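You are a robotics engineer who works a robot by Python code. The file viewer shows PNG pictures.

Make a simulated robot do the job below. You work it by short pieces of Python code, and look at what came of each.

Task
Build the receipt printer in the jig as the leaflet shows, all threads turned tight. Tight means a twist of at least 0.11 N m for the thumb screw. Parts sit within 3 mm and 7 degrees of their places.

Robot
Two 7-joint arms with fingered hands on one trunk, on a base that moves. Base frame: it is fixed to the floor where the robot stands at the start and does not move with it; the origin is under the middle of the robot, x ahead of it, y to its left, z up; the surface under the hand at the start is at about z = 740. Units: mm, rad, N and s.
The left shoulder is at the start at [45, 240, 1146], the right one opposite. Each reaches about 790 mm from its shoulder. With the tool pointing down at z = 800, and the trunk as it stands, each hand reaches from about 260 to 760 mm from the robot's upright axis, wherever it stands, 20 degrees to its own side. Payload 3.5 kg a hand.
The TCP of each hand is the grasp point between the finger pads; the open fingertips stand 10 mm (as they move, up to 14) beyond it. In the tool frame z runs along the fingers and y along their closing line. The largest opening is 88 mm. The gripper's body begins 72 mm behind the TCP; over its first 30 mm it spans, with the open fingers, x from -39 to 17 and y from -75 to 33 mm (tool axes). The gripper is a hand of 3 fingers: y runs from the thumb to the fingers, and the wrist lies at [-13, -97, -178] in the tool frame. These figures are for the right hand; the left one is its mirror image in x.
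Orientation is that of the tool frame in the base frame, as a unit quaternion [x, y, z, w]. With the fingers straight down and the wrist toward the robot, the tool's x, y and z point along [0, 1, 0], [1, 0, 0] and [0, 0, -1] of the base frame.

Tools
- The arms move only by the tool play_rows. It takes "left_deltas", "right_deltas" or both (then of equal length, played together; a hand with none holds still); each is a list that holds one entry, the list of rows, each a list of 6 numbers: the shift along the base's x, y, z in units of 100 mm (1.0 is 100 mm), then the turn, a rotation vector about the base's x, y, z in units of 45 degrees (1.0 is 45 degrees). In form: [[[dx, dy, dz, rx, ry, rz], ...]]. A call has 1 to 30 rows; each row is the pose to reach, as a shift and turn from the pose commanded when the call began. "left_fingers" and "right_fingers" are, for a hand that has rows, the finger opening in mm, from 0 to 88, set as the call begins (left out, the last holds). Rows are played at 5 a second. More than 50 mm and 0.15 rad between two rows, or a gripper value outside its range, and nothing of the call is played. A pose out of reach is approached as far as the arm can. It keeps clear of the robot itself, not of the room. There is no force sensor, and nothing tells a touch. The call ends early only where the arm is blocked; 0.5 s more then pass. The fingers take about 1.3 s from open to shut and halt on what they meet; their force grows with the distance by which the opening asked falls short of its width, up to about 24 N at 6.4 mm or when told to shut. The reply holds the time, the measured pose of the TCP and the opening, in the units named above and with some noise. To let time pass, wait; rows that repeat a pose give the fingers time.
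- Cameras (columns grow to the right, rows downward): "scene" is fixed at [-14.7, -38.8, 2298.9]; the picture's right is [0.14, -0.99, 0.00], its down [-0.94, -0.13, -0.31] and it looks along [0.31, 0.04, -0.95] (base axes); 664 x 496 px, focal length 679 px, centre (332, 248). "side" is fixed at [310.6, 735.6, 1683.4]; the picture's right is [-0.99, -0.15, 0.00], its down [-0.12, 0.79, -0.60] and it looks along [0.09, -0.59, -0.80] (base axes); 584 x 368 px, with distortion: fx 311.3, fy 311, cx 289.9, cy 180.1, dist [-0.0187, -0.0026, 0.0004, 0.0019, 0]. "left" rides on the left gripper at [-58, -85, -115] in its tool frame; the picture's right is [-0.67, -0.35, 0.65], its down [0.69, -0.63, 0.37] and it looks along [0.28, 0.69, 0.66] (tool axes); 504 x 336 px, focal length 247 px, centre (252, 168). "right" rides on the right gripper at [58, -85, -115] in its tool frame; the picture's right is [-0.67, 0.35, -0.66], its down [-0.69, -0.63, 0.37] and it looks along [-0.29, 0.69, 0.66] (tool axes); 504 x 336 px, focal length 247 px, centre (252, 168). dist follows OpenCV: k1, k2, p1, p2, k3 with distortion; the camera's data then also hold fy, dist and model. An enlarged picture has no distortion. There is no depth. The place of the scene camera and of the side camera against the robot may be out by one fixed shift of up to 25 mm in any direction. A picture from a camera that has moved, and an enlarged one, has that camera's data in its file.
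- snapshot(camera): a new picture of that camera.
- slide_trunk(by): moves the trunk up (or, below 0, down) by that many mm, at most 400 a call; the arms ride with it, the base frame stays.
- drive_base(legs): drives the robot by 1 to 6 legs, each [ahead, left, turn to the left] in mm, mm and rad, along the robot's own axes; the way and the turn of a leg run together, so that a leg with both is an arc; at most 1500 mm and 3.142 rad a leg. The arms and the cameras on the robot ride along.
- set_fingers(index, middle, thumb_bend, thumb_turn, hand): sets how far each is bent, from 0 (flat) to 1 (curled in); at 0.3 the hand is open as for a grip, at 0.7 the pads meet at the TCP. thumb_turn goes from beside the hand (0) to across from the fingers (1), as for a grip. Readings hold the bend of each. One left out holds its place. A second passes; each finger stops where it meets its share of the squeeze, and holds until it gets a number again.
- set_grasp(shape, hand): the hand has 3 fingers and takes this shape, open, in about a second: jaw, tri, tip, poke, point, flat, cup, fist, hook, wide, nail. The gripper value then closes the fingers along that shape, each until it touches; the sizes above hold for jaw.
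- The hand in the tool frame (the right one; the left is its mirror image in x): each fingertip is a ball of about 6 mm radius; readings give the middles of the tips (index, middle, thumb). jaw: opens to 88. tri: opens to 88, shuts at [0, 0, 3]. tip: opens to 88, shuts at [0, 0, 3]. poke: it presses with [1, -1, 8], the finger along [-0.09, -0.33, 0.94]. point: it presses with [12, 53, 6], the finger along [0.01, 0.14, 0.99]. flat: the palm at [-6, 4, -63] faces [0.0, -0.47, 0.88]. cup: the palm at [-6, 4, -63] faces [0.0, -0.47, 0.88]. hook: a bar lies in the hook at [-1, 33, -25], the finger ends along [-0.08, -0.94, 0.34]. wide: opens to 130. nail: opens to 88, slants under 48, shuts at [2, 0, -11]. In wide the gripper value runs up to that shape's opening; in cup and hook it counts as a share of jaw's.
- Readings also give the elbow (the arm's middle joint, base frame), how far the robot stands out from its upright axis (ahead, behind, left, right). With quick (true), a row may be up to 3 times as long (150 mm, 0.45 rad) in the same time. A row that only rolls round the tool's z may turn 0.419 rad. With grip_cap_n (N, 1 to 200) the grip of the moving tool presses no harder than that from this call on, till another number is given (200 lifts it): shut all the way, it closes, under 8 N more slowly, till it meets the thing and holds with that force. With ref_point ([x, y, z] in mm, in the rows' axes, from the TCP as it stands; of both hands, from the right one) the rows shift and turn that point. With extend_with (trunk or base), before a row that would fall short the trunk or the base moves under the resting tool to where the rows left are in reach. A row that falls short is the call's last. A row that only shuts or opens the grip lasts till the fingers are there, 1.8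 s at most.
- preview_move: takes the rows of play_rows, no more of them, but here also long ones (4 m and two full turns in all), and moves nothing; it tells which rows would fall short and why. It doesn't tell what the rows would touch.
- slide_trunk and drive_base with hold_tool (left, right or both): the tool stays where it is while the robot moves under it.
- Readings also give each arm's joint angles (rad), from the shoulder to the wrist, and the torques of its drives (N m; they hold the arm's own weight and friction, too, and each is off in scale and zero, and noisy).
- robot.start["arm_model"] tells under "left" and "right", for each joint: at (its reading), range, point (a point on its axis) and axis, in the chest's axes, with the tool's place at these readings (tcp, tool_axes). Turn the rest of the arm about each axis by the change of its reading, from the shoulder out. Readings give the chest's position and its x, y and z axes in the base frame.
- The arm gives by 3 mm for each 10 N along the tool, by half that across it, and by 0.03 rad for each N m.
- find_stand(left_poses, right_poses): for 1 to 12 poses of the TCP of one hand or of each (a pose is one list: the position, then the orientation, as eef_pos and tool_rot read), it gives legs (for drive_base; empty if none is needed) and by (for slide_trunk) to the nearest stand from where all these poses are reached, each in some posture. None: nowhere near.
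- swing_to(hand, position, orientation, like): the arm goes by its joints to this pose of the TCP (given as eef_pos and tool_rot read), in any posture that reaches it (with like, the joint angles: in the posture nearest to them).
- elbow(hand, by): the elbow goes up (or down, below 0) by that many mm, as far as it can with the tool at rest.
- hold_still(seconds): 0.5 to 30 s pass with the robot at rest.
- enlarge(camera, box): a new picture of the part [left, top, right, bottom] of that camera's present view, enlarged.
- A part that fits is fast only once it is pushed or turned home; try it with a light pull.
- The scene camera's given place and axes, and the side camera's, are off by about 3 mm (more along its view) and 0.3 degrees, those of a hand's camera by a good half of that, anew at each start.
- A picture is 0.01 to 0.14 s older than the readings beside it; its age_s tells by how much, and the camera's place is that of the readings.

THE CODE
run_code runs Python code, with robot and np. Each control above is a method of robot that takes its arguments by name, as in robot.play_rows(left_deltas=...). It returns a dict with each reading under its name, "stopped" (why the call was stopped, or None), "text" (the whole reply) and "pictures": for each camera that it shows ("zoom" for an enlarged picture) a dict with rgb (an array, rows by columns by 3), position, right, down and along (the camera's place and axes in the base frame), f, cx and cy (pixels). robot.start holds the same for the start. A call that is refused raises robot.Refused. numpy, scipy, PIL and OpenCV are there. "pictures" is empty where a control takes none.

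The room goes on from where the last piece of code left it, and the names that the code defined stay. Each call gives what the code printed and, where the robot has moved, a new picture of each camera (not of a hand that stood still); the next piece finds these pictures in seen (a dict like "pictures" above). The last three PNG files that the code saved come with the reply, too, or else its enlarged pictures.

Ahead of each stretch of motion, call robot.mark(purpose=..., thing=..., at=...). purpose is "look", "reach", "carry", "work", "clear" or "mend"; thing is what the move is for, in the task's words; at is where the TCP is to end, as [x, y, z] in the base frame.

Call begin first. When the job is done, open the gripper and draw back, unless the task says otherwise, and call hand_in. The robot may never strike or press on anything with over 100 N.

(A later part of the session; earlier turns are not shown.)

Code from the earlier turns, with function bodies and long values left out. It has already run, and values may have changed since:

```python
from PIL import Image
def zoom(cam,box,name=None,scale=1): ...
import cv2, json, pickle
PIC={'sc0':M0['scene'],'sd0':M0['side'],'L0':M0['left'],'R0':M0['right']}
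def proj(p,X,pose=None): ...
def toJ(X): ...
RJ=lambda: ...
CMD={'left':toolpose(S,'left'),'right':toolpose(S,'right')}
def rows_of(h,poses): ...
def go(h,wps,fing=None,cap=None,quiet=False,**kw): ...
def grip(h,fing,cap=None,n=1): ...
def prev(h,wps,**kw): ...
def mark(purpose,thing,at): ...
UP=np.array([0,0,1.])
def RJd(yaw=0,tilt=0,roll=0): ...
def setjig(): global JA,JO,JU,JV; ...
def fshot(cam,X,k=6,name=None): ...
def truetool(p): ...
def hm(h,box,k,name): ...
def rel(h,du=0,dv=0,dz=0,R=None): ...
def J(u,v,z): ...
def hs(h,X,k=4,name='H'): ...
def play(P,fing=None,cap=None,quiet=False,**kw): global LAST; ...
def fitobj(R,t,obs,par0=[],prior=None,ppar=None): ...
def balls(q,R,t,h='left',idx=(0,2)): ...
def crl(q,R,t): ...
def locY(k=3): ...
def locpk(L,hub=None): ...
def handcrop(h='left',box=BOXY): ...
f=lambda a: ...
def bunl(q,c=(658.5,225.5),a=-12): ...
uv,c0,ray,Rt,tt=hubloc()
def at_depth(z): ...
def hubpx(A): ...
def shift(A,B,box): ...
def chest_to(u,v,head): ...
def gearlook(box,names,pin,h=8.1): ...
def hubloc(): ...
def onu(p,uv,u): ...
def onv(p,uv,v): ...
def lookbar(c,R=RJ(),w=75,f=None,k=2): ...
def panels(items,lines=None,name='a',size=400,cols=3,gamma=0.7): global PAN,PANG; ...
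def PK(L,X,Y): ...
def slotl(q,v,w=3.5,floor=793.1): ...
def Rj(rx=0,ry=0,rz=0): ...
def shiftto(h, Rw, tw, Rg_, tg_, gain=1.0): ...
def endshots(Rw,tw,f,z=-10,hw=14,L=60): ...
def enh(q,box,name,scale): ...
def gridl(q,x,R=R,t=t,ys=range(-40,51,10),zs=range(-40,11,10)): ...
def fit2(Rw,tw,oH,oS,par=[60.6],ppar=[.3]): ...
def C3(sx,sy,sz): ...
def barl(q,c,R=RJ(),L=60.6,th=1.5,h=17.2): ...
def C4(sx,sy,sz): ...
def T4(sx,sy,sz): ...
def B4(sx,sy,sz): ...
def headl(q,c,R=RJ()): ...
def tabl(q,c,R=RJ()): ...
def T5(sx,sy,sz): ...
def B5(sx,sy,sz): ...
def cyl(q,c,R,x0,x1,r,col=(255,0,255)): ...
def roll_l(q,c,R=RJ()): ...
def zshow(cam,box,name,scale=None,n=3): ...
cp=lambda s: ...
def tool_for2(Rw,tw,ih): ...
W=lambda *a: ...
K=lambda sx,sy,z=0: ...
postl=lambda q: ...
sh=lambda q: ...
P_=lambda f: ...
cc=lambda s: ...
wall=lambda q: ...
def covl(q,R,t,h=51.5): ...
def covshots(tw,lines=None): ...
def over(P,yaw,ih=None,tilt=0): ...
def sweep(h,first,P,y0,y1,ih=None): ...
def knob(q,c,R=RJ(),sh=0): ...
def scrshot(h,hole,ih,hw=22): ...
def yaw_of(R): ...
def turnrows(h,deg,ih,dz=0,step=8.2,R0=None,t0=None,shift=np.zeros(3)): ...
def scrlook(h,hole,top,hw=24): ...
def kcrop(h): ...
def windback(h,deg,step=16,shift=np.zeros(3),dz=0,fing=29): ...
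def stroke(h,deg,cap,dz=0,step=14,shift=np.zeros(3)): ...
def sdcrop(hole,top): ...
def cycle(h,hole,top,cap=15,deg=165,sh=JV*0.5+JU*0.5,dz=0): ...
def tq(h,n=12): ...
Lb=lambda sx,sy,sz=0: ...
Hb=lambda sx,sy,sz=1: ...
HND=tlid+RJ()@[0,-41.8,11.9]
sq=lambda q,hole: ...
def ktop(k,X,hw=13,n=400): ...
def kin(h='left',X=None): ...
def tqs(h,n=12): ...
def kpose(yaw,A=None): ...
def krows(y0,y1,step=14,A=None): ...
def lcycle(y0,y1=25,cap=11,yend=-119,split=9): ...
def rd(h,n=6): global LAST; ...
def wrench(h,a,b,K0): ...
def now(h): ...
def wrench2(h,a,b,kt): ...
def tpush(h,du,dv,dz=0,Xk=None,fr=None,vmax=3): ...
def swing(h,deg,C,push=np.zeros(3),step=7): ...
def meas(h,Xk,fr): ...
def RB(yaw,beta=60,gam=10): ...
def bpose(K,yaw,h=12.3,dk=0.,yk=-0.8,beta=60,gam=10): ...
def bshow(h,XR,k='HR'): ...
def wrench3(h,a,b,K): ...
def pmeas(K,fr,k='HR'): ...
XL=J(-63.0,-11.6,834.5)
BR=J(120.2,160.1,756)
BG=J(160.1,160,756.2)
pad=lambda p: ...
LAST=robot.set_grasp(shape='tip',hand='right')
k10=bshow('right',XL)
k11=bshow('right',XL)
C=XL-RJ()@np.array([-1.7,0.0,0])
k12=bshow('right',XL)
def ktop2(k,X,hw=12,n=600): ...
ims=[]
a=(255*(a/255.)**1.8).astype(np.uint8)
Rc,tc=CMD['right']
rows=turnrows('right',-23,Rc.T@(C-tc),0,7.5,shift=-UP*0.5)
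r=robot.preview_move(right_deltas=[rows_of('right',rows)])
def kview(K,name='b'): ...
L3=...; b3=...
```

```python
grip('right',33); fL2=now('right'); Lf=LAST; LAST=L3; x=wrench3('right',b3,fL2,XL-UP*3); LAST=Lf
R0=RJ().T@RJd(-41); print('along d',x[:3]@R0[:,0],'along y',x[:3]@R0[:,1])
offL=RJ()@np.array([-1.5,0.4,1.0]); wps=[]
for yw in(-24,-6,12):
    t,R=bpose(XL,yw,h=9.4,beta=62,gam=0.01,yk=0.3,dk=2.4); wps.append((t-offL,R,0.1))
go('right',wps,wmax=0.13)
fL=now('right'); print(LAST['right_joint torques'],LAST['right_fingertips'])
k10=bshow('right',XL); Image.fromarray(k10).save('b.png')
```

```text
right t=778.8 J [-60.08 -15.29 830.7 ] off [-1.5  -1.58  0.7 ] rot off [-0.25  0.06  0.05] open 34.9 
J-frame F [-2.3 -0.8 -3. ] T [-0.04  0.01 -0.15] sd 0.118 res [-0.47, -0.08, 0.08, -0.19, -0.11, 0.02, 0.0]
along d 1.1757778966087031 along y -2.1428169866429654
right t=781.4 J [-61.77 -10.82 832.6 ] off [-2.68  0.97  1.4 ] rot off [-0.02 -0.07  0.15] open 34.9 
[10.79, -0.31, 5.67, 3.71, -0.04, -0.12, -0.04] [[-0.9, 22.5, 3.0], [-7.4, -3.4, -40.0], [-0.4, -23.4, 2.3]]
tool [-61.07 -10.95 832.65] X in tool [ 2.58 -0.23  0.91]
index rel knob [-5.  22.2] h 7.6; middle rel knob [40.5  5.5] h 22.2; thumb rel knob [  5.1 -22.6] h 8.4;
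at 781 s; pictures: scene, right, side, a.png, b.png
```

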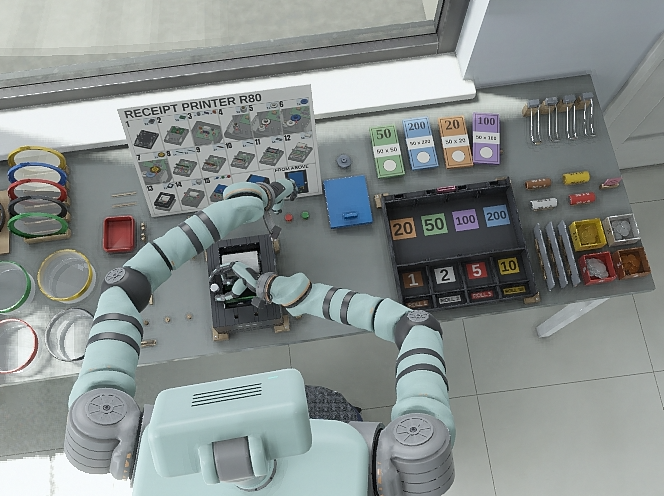

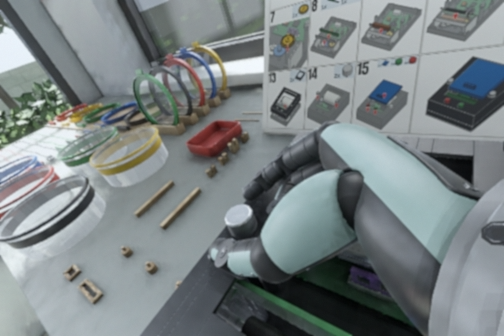

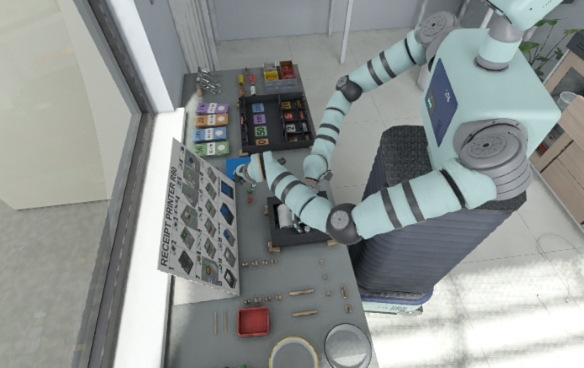

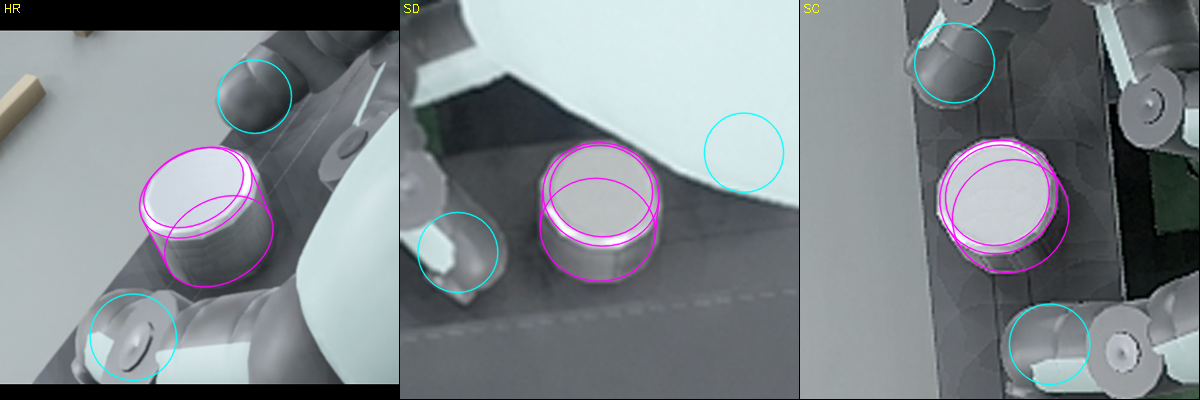

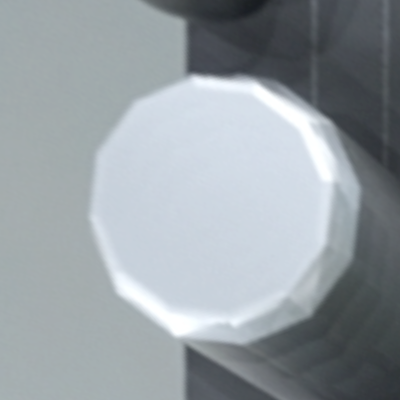

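```python
grip('right',0,cap=200); print(LAST['right_fingertips'],LAST['right_opening'])
C=XL-RJ()@np.array([-2.0,0.7,0])
swing('right',-50,C,push=RJ()@np.array([-1.6,3.2,-1.2]),step=7.5)
b3=now('right'); L3=LAST; print(LAST['right_fingertips'],LAST['right_bend'],LAST['right_opening'],LAST['right_joint torques'])
k13=bshow('right',XL); kview(XL)
```

```text
right t=783.3 J [-61.37 -12.61 831.8 ] off [-2.28 -0.82  0.6 ] rot off [-0.02 -0.07  0.15] open 12.4 
[[1.3, 12.1, 3.3], [-7.2, -2.9, -45.4], [-0.2, -11.5, 1.8]] 12.4
right t=785.4 J [-66.6   -9.18 832.3 ] off [-5.62  1.06  2.3 ] rot off [-0.05 -0.11  0.38] open 11.5 
[[1.2, 8.2, 2.3], [-6.9, -2.8, -50.7], [2.3, -9.3, 0.7]] [0.7, 1.0, 0.65, 1.0] 11.5 [3.18, -0.08, 3.76, 3.33, -0.42, -1.37, -0.07]
tool [-66.21  -9.41 832.54] X in tool [-0.11  0.22 -4.35]
index rel knob [-0.3 10.3] h 9.7; middle rel knob [ 33.  -29.3] h 27.6; thumb rel knob [-10.2  -4.1] h 11.4;
at 785 s; pictures: scene, right, side, a.png, b.png
```

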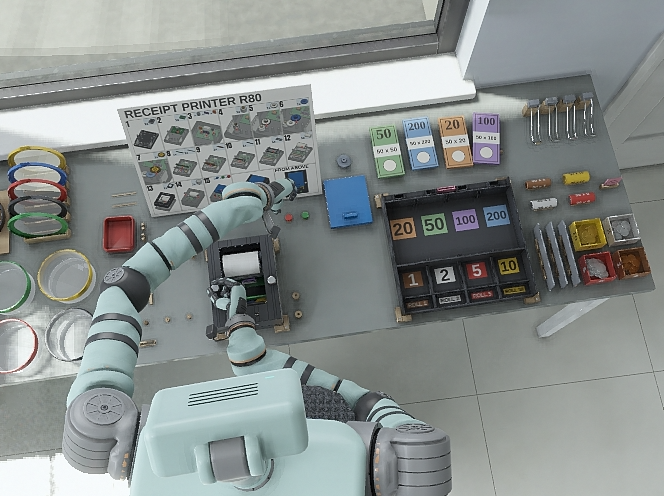

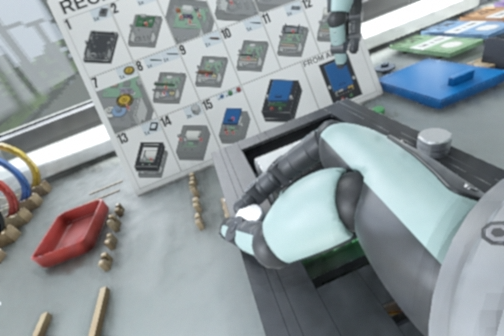

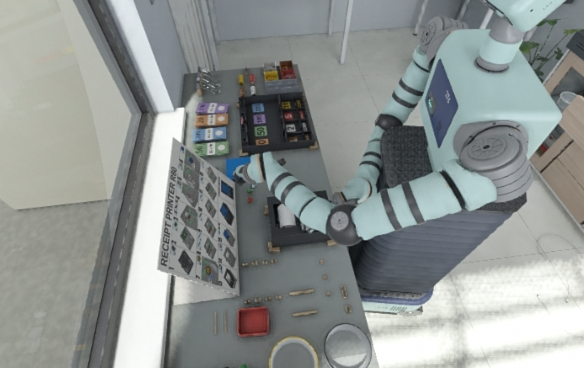

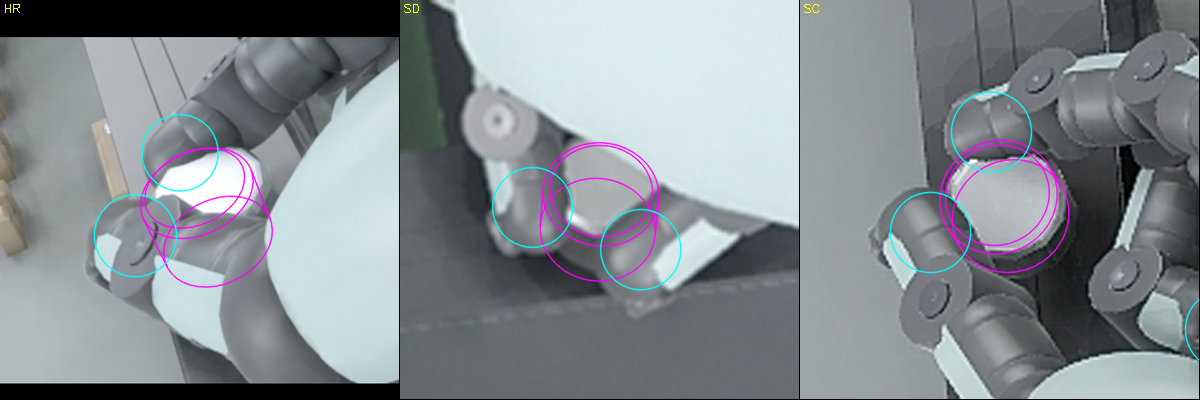

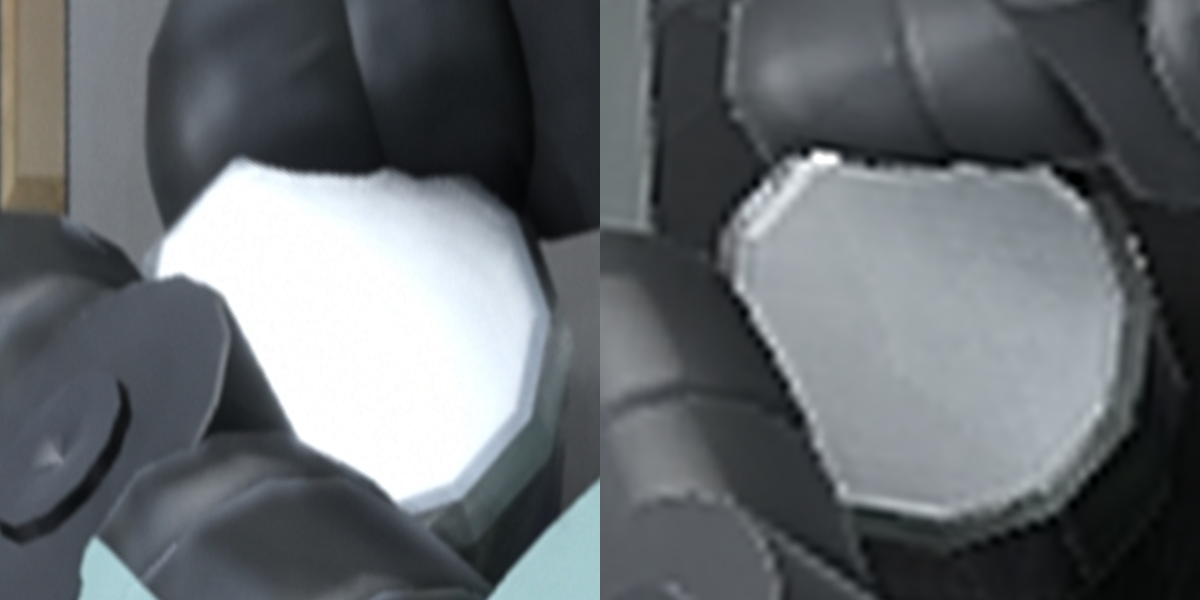

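```python
grip('right',34); fL2=now('right'); Lf=LAST; LAST=L3; x=wrench3('right',b3,fL2,XL-UP*3); LAST=Lf
R0=RJ().T@RJd(-38); print('along d',x[:3]@R0[:,0],'along y',x[:3]@R0[:,1])
XR=J(63.3,-11.7,834.5); offL=RJ()@np.array([-1.8,0.2,1.2])
t,R=bpose(XR,5,h=9.6,beta=62,gam=0.01,yk=0.3,dk=3.0)
mark('reach','thumb screw',t)
Rc,tc=CMD['right']
wps=[(tc+UP*20,Rc,10),(t-offL+UP*17,R)]
r=prev('right',wps+[(t-offL,R)])
if r['text'].startswith('every row'):
    go('right',wps,slow0=6)
    k10=bshow('right',XR); Image.fromarray(np.hstack([k10,sdcrop(XL,834.5)])).save('b.png')
```

```text
right t=786.8 J [-59.88 -10.45 832.7 ] off [ 1.1  -0.21  2.7 ] rot off [-0.19 -0.2   0.23] open 35.8 
J-frame F [ 6.8 -1.8 -3. ] T [ 0.02 -0.01 -0.31] sd 0.141 res [1.17, 0.41, -0.63, 0.21, 0.03, -0.07, 0.0]
along d -6.416831803384857 along y 2.7508784953241836
9 rows: every row is in reach
right fingertips at the last pose, as now bent (base frame): [[399.0, 162.0, 831.0], [390.0, 114.0, 845.0], [355.0, 144.0, 832.0]]
right t=789.6 J [ 65.61 -11.98 850.1 ] off [-2.5  -0.04  1.9 ] rot off [ 0.13 -0.09  0.19] open 35.9 
tool [ 65.55 -11.81 850.7 ] X in tool [-13.24   0.28   9.6 ]
index rel knob [-1.8 21.9] h 26.7; middle rel knob [40.9  0.4] h 40.4; thumb rel knob [  1.6 -24.3] h 26.9;
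at 790 s; pictures: scene, right, side, a.png, b.png
```

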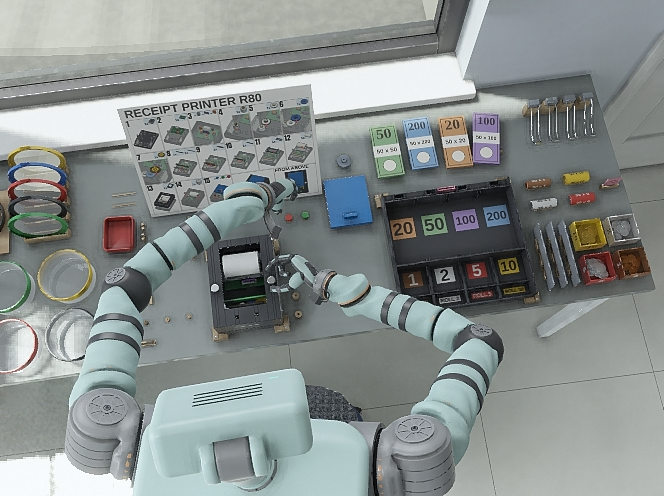

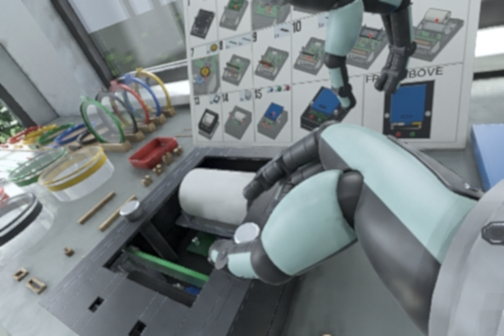

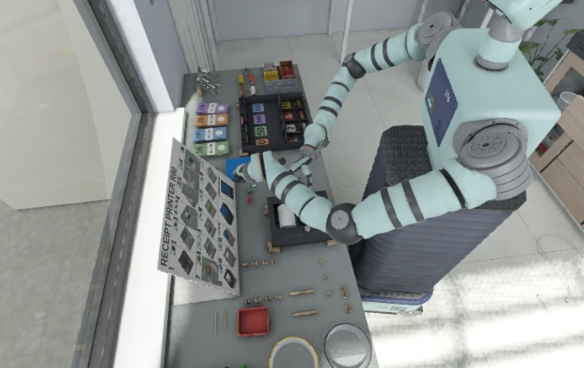

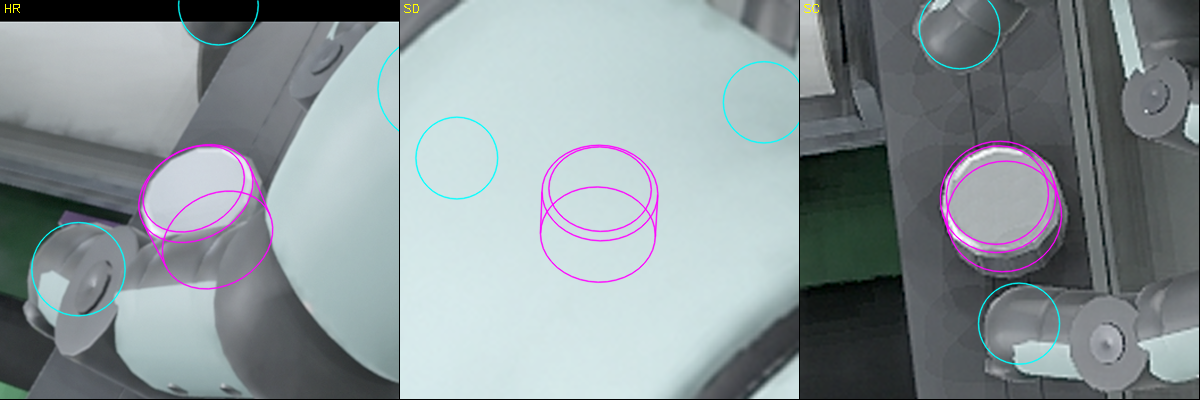

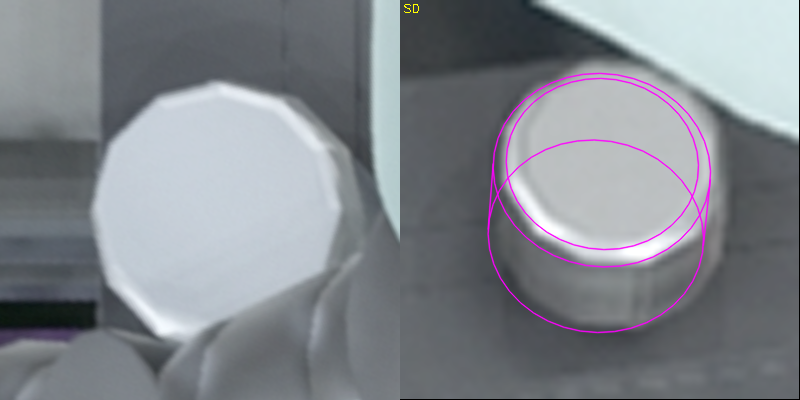

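```python
XR=J(63.8,-12.6,834.5)
go('right',[rel('right',0.9,-0.2,-19.3)],vmax=8,slow=5,vslow=3)
k10=bshow('right',XR)
R_,t_=truetool('HR'); hT=[(t_+R_@np.array(LAST['right_fingertips'][i]))[2]-822.8 for i in(0,2)]
if max(hT)<9.2:
    mark('work','thumb screw',CMD['right'][1])
    grip('right',0,cap=200); print(LAST['right_fingertips'],LAST['right_opening'])
    C=XR-RJ()@np.array([-2.2,0,0])
    swing('right',-30,C,push=RJ()@np.array([-0.3,0.6,-1.2]),step=7.5)
    print(LAST['right_fingertips'],LAST['right_bend'],LAST['right_opening'],LAST['right_joint torques'])
    k13=bshow('right',XR); kview(XR)
```

```text
right t=791.3 J [ 67.38 -12.71 830.4 ] off [-1.64 -0.57  1.5 ] rot off [ 0.13 -0.09  0.19] open 34.9 
tool [ 67.15 -11.97 830.49] X in tool [ 5.14 -0.32  1.11]
index rel knob [-0.7 22.7] h 6.5; middle rel knob [42.   1.2] h 20.2; thumb rel knob [  3.1 -23.2] h 6.2; 
right t=792.2 J [ 66.95 -12.38 830.2 ] off [-2.06 -0.24  1.3 ] rot off [ 0.09 -0.12  0.11] open 9.0 
[[-0.2, 14.2, 4.3], [-7.1, -2.9, -39.9], [1.0, -14.2, 3.2]] 9.0
right t=793.5 J [ 63.44 -14.36 829.9 ] off [-5.1  -1.25  2.2 ] rot off [-0.25 -0.22  0.92] open 8.5 
[[0.0, 12.7, 3.7], [-7.2, -2.7, -47.4], [0.3, -9.9, 1.6]] [0.62, 1.0, 0.66, 1.0] 8.5 [5.78, 2.95, 4.71, 1.87, -0.18, -0.84, -0.13]
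tool [ 64.24 -13.29 830.36] X in tool [ 3.97  0.44 -1.36]
index rel knob [ 2.7 12.2] h 5.8; middle rel knob [ 40.6 -21.6] h 23.7; thumb rel knob [-5.  -9.1] h 7.1;
at 793 s; pictures: scene, right, side, a.png, b.png
```

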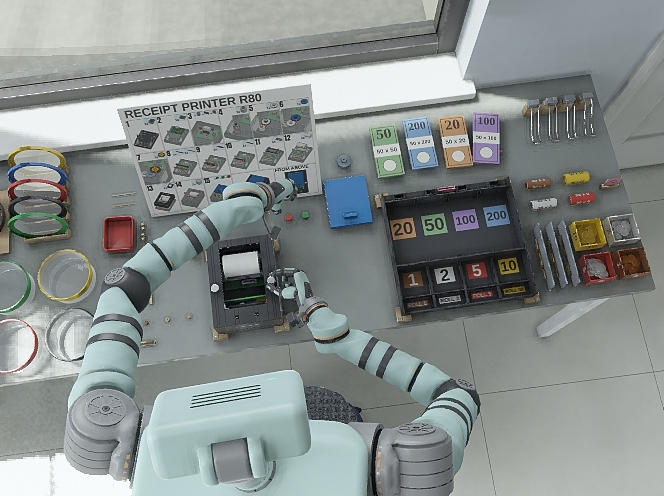

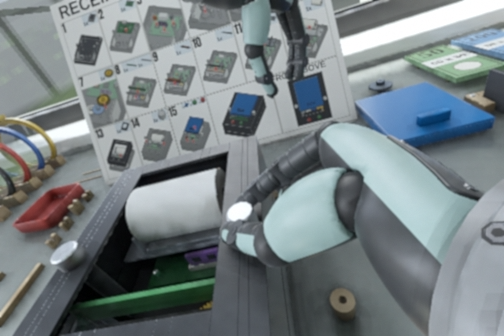

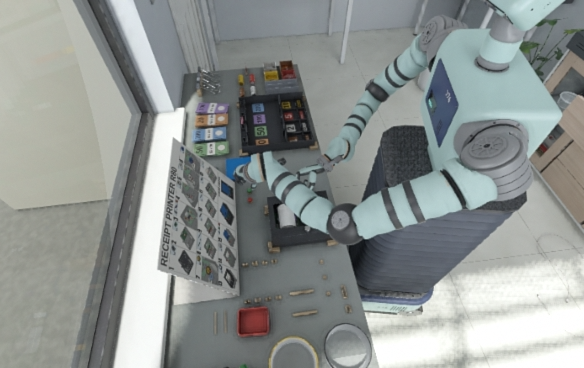

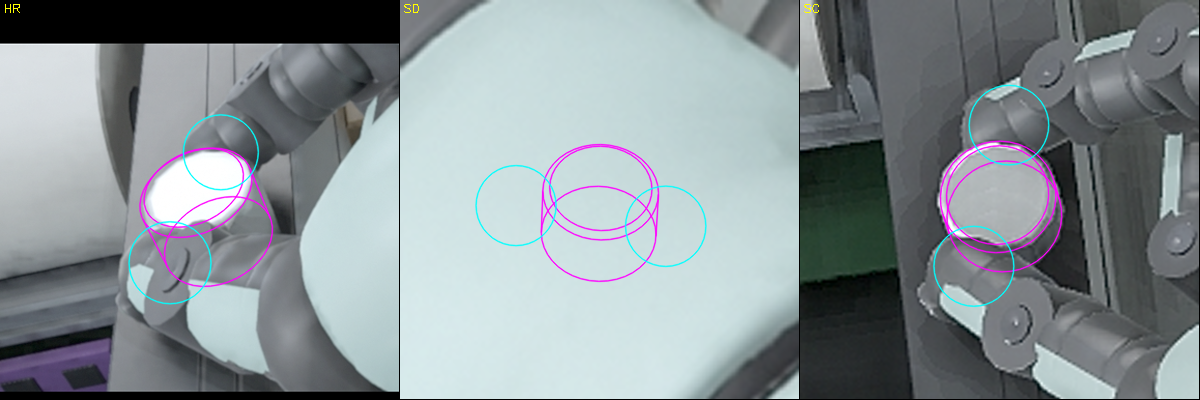

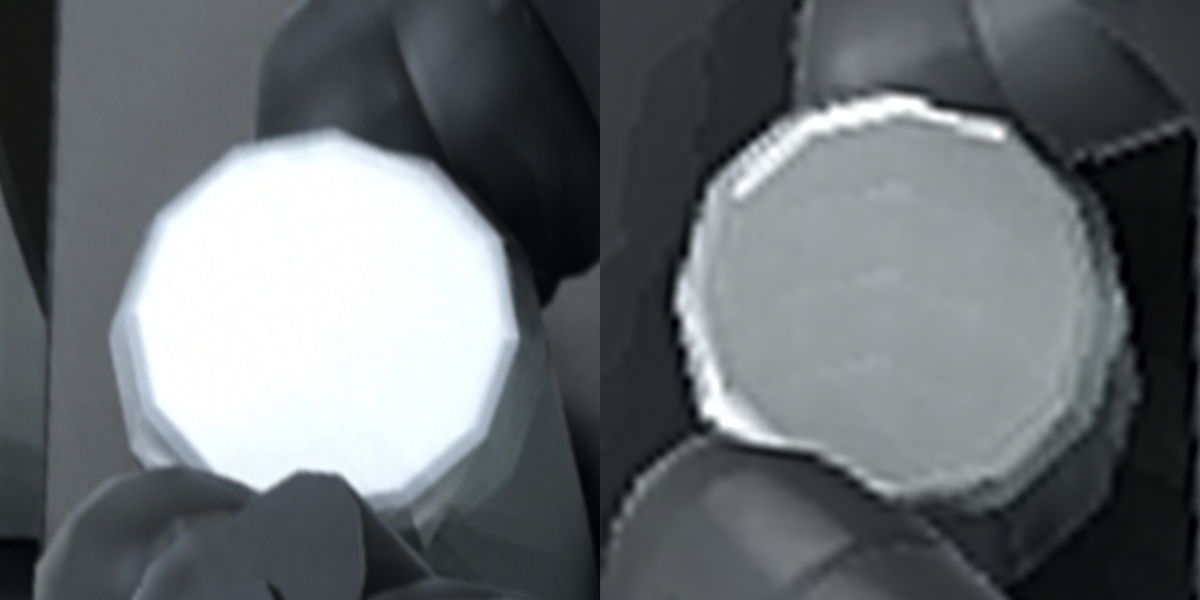

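```python
Rc,tc=CMD['right']
rows=turnrows('right',-27,Rc.T@(C-tc),0,7.5,shift=UP*1.3-RJd(-38)[:,0]*0.7)
r=robot.preview_move(right_deltas=[rows_of('right',rows)]); print(r['text'][:100])
if r['text'].startswith('every row'):
    play({'right':rows})
    b3=now('right'); L3=LAST; print(LAST['right_fingertips'],LAST['right_bend'],LAST['right_opening'],LAST['right_joint torques'])
    k13=bshow('right',XR); kview(XR)
```

```text
every row is in reach
right fingertips at the last pose, as now bent (base frame): [[389.0, 145.0, 8
right t=794.7 J [ 65.16 -13.51 831.8 ] off [-3.43  1.13  2.8 ] rot off [-0.11  0.01  0.9 ] open 8.3 
[[0.0, 12.7, 3.7], [-6.6, -3.0, -49.1], [-0.7, -10.9, 2.1]] [0.62, 1.0, 0.65, 1.0] 8.3 [3.04, 0.1, 3.11, 4.08, -0.31, -0.94, -0.11]
tool [ 64.87 -14.27 831.29] X in tool [3.76 0.2  0.23]
index rel knob [8.9 8.8] h 6.7; middle rel knob [ 27.9 -39.7] h 25.8; thumb rel knob [-8.4 -7.3] h 6.9;
at 795 s; pictures: scene, right, side, a.png, b.png
```

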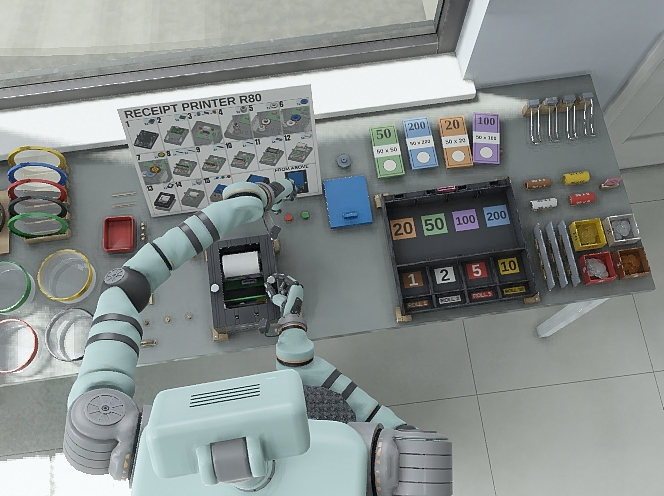

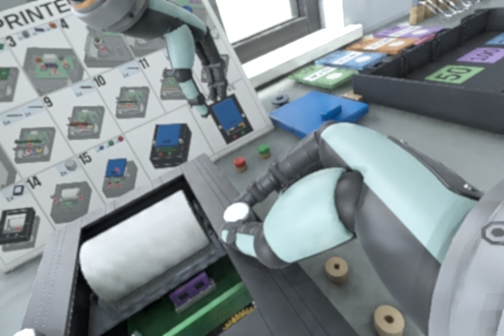

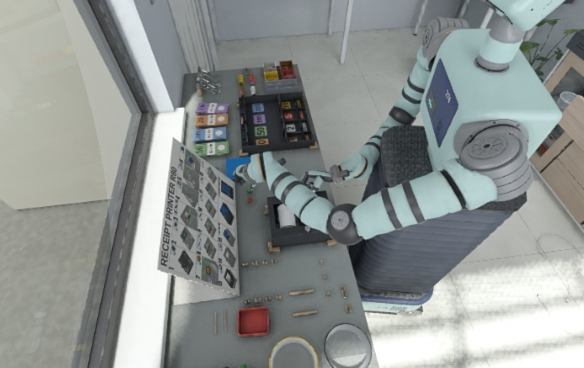

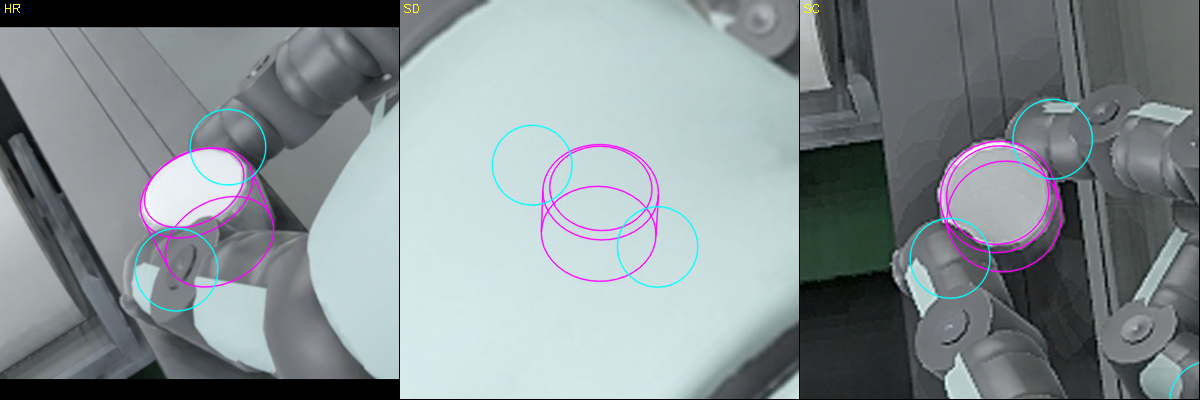

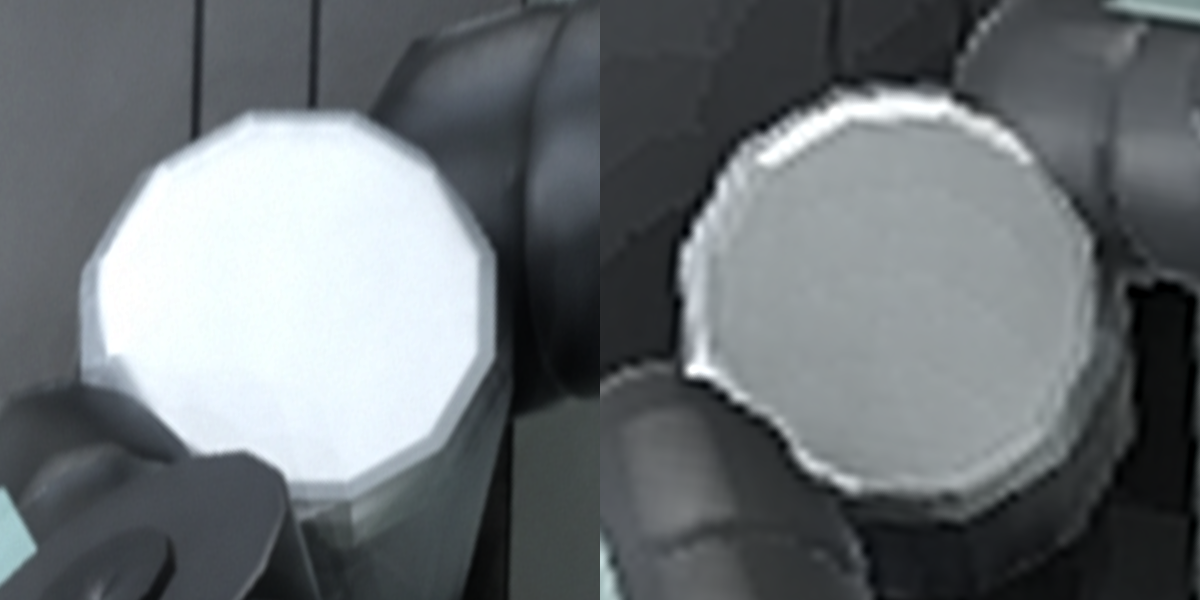

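```python
mark('clear','thumb screw',CMD['right'][1]+UP*25)
grip('right',33); fL2=now('right'); Lf=LAST; LAST=L3; x=wrench3('right',b3,fL2,XR-UP*3); LAST=Lf
Rc,tc=CMD['right']
wps=[(tc+UP*30,Rc,20),(J(200,20,880),RB(-15,25,0.01),60),(HND+UP*50,RJd(0,-3))]
r=prev('right',wps)
if r['text'].startswith('every row'):
    mark('reach','blue lid',HND+UP*50)
    go('right',wps,slow0=8)
    LAST=robot.set_grasp(shape='jaw',hand='right'); print(LAST['right_fingertips'])
print(toJ(HND))
for k in('c_btn','d_btn'): print(k, k in PIC)
hs('left',(BR+BG)/2,4,'H')
fshot('scene',(BR+BG)/2,6,name='SC'); fshot('side',(BR+BG)/2,6,name='SD')
panels([(k_,(BR+BG)/2,38) for k_ in('H','SC','SD')],size=450,cols=3)
```

```text
right t=796.1 J [ 66.38 -16.06 831.3 ] off [-2.21 -1.43  2.3 ] rot off [-0.29  0.02  0.31] open 35.4 
J-frame F [ 4.1 -0.6 -3.8] T [-0.01  0.05 -0.04] sd 0.138 res [0.34, -0.07, -0.54, -0.09, -0.01, -0.05, -0.0]
14 rows: every row is in reach
right fingertips at the last pose, as now bent (base frame): [[602.0, 9.0, 821.0], [578.0, -7.0, 862.0], [557.0, -5.0, 819.0]]
right t=799.4 J [267.08 138.   822.2 ] off [-1.72 -0.7   1.2 ] rot off [-0.16 -0.17  0.15] open 33.3 
[[4.8, 47.3, 3.0], [-8.8, 46.8, 3.6], [-0.7, -48.6, 1.1]]
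[268.8 138.7 771. ]
c_btn True
d_btn True
at 801 s; pictures: scene, right, side, a.png
```

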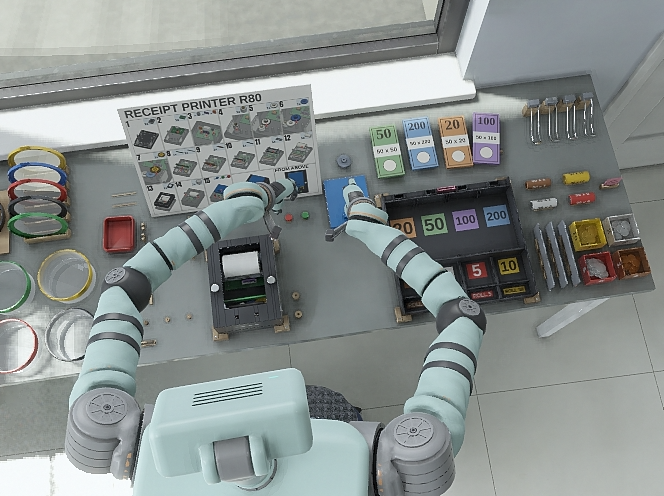

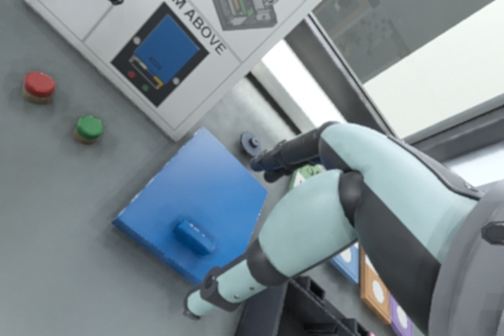

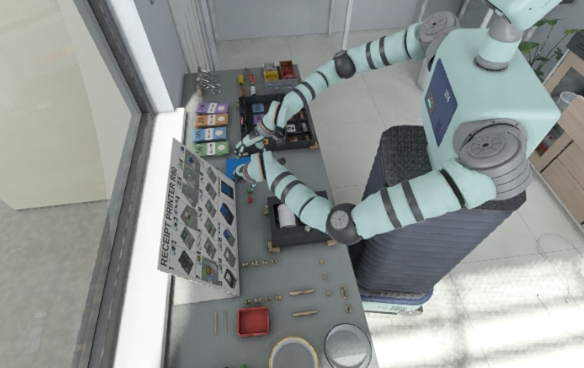

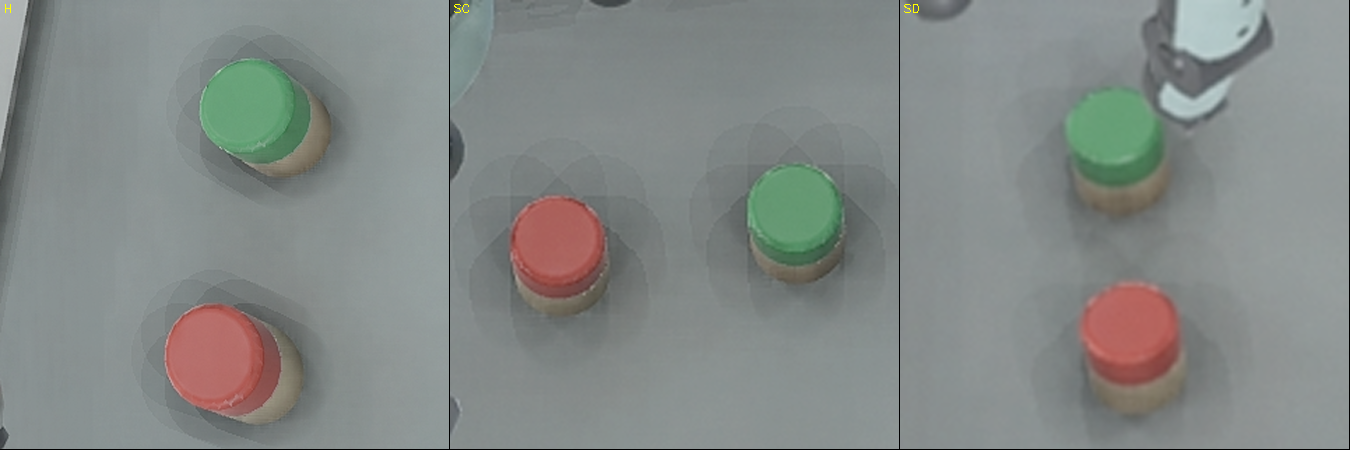

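```python
T_=lambda p:('c',p[0]-0.8,0); B_=lambda p:('c',p[0],-p[1]); S_=lambda p:('c',p[0],-1.0)
oR=[PK(S_,166,358),PK(S_,212,306),PK(T_,263,358),PK(T_,215,404),PK(B_,280,365),PK(B_,240,416),
PK(S_,511,243),PK(S_,606,240),PK(S_,557,196),PK(T_,558,282),PK(B_,560,299),
PK(S_,1080,322),PK(S_,1180,320),PK(S_,1130,282),PK(T_,1131,358),PK(B_,1133,384)]
oG=[PK(S_,201,107),PK(S_,247,59),PK(T_,293,103),PK(T_,248,150),PK(B_,310,115),PK(B_,270,163),
PK(S_,748,212),PK(S_,843,208),PK(S_,795,165),PK(T_,796,249),PK(B_,797,265),
PK(S_,1066,127),PK(S_,1163,127),PK(S_,1114,87),PK(T_,1115,163),PK(B_,1117,187)]
_,tR=fitobj(RJ(),BR,oR,[8,8],prior=[3,3,3,.001,.001,.001]); _,tG=fitobj(RJ(),BG,oG,[8,8],prior=[3,3,3,.001,.001,.001])
zshow('right',[90,0,250,120],'c',scale=1.6)
hm('left',[160,250,290,336],4,'HM'); Image.fromarray(PIC['HM']['rgb']).save('b.png')
```

```text
res/sigma [ 0.3 -5.1  5.1 -1.3  0.3  1.4 -1.8  0.4  3.6 -2.9 -2.1  4.5 -3.3  3.8 -3.2 -0.7] par [8.18 5.45]
J [120.21 159.63 755.25] rot [ 0.01  0.01 -0.  ]
res/sigma [-1.4 -1.5  2.8  1.4  0.3  1.9 -2.  -0.8  1.4 -3.1 -3.1  2.5 -3.3  4.4 -2.6 -1.6] par [8.34 5.44]
J [160.36 160.1  754.5 ] rot [ 0. -0.  0.]
at 801 s; pictures: c.png, b.png
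```

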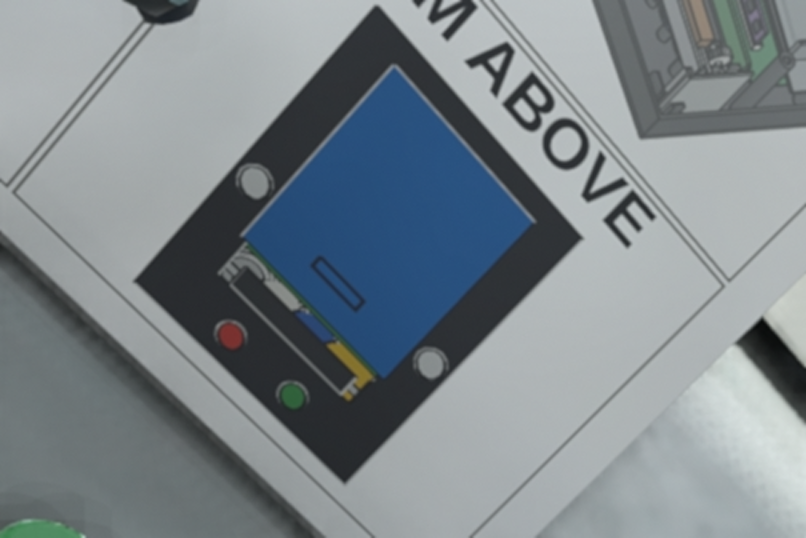

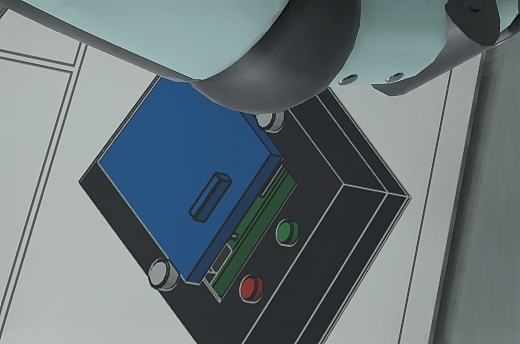

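```python
ims=[]
for i in range(5): ims.append(zoom('scene',[200,165,250,205])['rgb'].astype(float))
Image.fromarray(cv2.resize(np.mean(ims,0).astype(np.uint8),None,fx=1.3,fy=1.3,interpolation=cv2.INTER_CUBIC)).save('c.png')
print([k for k in PIC.keys()][:200])
HB=[J(-21.5,-83.3,822.8),J(22.5,-83.3,822.8)]
fshot('scene',(HB[0]+HB[1])/2,6,name='SC'); fshot('side',(HB[0]+HB[1])/2,6,name='SD')
panels([(k_,X_,12) for k_ in('SC','SD') for X_ in HB],size=350,cols=4,gamma=0.45)
```

```text
['sc0', 'sd0', 'L0', 'R0', 'sc0b', 'sd0b', 'L1', 'sd1', 'sc1', 'sd1b', 'L2', 'L3', 'L4', 'sd4', 'sc4', 'L4b', 'L5', 'sd5', 'sc5', 'L6', 'sd6', 'sc6', 'L6b', 'L7', 'sd7', 'sc7', 'L8', 'sd8', 'sc8', 'L9', 'sd9', 'sc9', 'L9b', 'H', 'scA', 'sdA', 'LA', 'SD', 'HW', 'SC', 'scB', 'sdB', 'scC', 'sdC', 'scD', 'sdD', 'Lwg', 'sdR', 'scR', 'L10', 'Lbg', 'scE', 'sdE', 'scF', 'sdF', 'LwF', 'Z', 'scG', 'sdG', 'SCp', 'SDp', 'SCw', 'SDw', 'SCy', 'SDy', 'SCc', 'SDc', 'ft', 'bs', 'fl', 'c_mech', 'd_mech', 'c_back', 'd_back', 'c_bars', 'd_bars', 'c_roll', 'd_roll', 'c_lid', 'd_lid', 'c_scr', 'd_scr', 'c_btn', 'd_btn', 'c_sign', 'd_sign', 'c_cov', 'd_cov', 'SC2', 'SD2', 'PL', 'PR', 'a1', 'a2', 'HR', 'HR2', 'H2', 'HM']
at 801 s; pictures: c.png, a.png
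```

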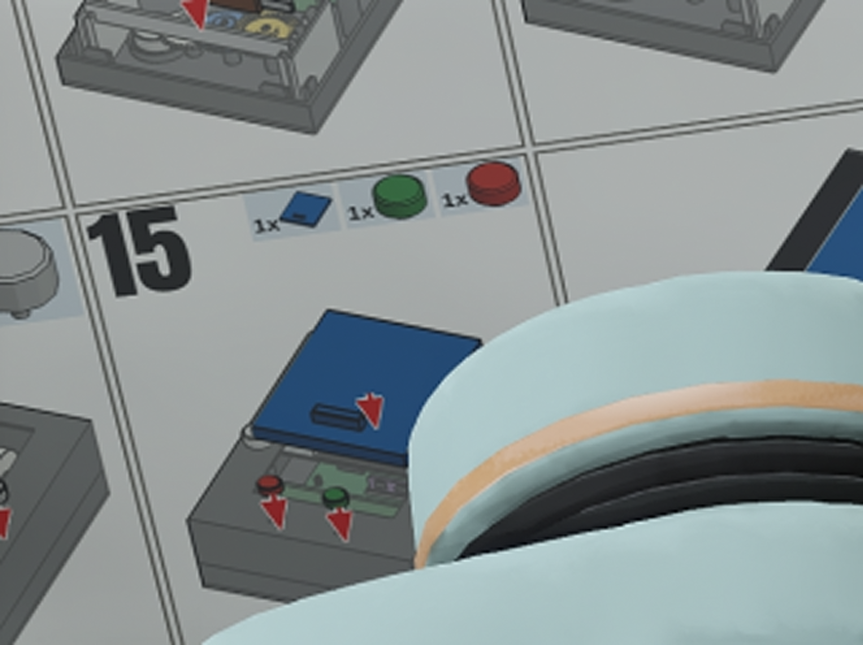

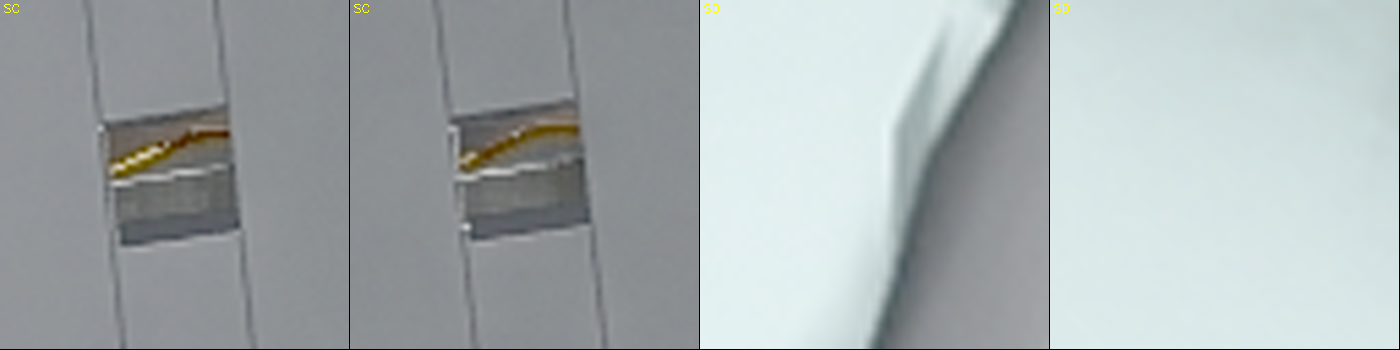

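```python
def onz(k,uv,z):
    t,d=ray(k,uv); return t+d*(z-t[2])/d[2]
HB=[onz('SC',PK(None,173.5,175)[2],822.8),onz('SC',PK(None,350+174,169.5)[2],822.8)]
print([toJ(h) for h in HB])
BR=J(120.2,159.8,755.1); BG=J(160.3,160.1,755.0)
def btn(q,c,R=RJ(),sh=0):
    Rx=np.stack([R[:,2],R[:,0],R[:,1]],1)
    return cyl(q,c,Rx,-5.8,-0.8,8.1)+cyl(q,c,Rx,0,0,7.3)[:1]+(cyl(q,c,Rx,-5.8-sh,-5.8,3.9) if sh else [])
IB=np.array([1.0,-1.2,0.0]); R=RJd(-45); offA=RJ()@np.array([-3.0,-1.0,-2.3])
t=BR-R@IB
mark('reach','red button',t)
go('left',[(t+UP*15-offA,R)],fing=28,cap=5,slow=10)
def blook(K,hw=24,h='left'):
    hs(h,K+UP*3,4,'H'); R_,t_=truetool('H'); print('tool',toJ(t_),'K in tool',R_.T@(K-t_))
    fshot('side',K,6,name='SD'); fshot('scene',K,6,name='SC')
    panels([(k_,K+UP*3,hw) for k_ in('H','SD','SC')],lines=lambda q: btn(q,K)+balls(q,R_,t_,h,(0,1,2)))
blook(BR,30)
```

```text
[array([-21.73, -83.12, 822.8 ]), array([ 22.4 , -83.11, 822.8 ])]
left t=802.7 J [123.13 161.31 771.9 ] off [-1.62  0.37 -0.5 ] rot off [ 0.08 -0.33 -0.27] open 25.8 
tool [123.39 161.1  771.76] K in tool [ 1.37 -3.27 16.64]
at 803 s; pictures: scene, left, side, a.png
```

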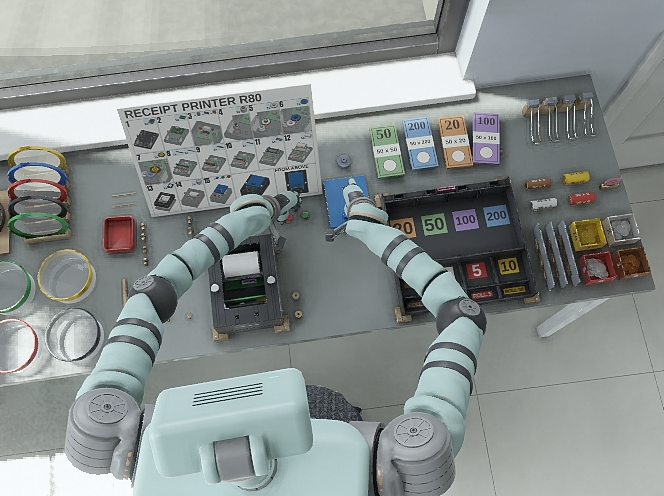

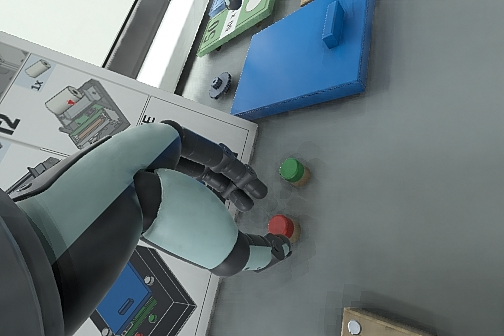

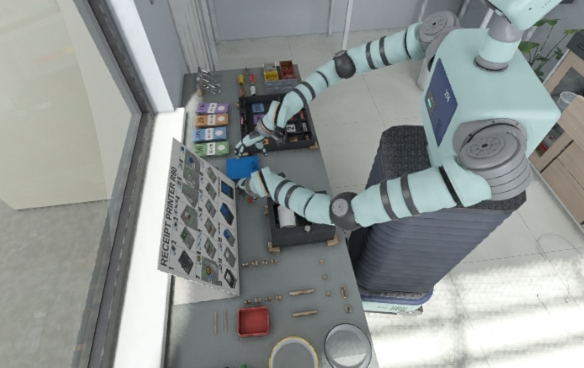

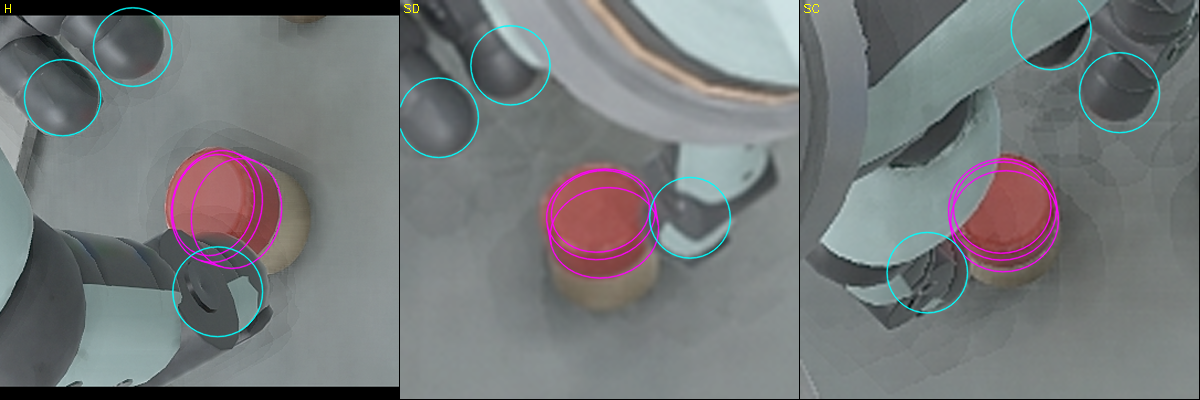

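```python
BR[2]=755.9; BG[2]=755.9
def btn(q,c,R=RJ(),sh=0):
    Rx=np.stack([R[:,2],R[:,0],R[:,1]],1)
    return cyl(q,c,Rx,-6.6,-0.8,8.1)+cyl(q,c,Rx,0,0,7.3)[:1]+(cyl(q,c,Rx,-6.6-sh,-6.6,3.9) if sh else [])
go('left',[rel('left',-1.5,-1.1,-6),rel('left',-1.5,-1.1,-16.1)],vmax=6,slow=4,vslow=3)
blook(BR,24)
```

```text
left t=804.5 J [121.97 160.2  755.6 ] off [-1.29  0.36 -0.7 ] rot off [ 0.08 -0.33 -0.27] open 25.8 
tool [121.49 160.5  755.44] K in tool [ 0.42 -1.41 -0.47]
at 804 s; pictures: scene, left, side, a.png
```

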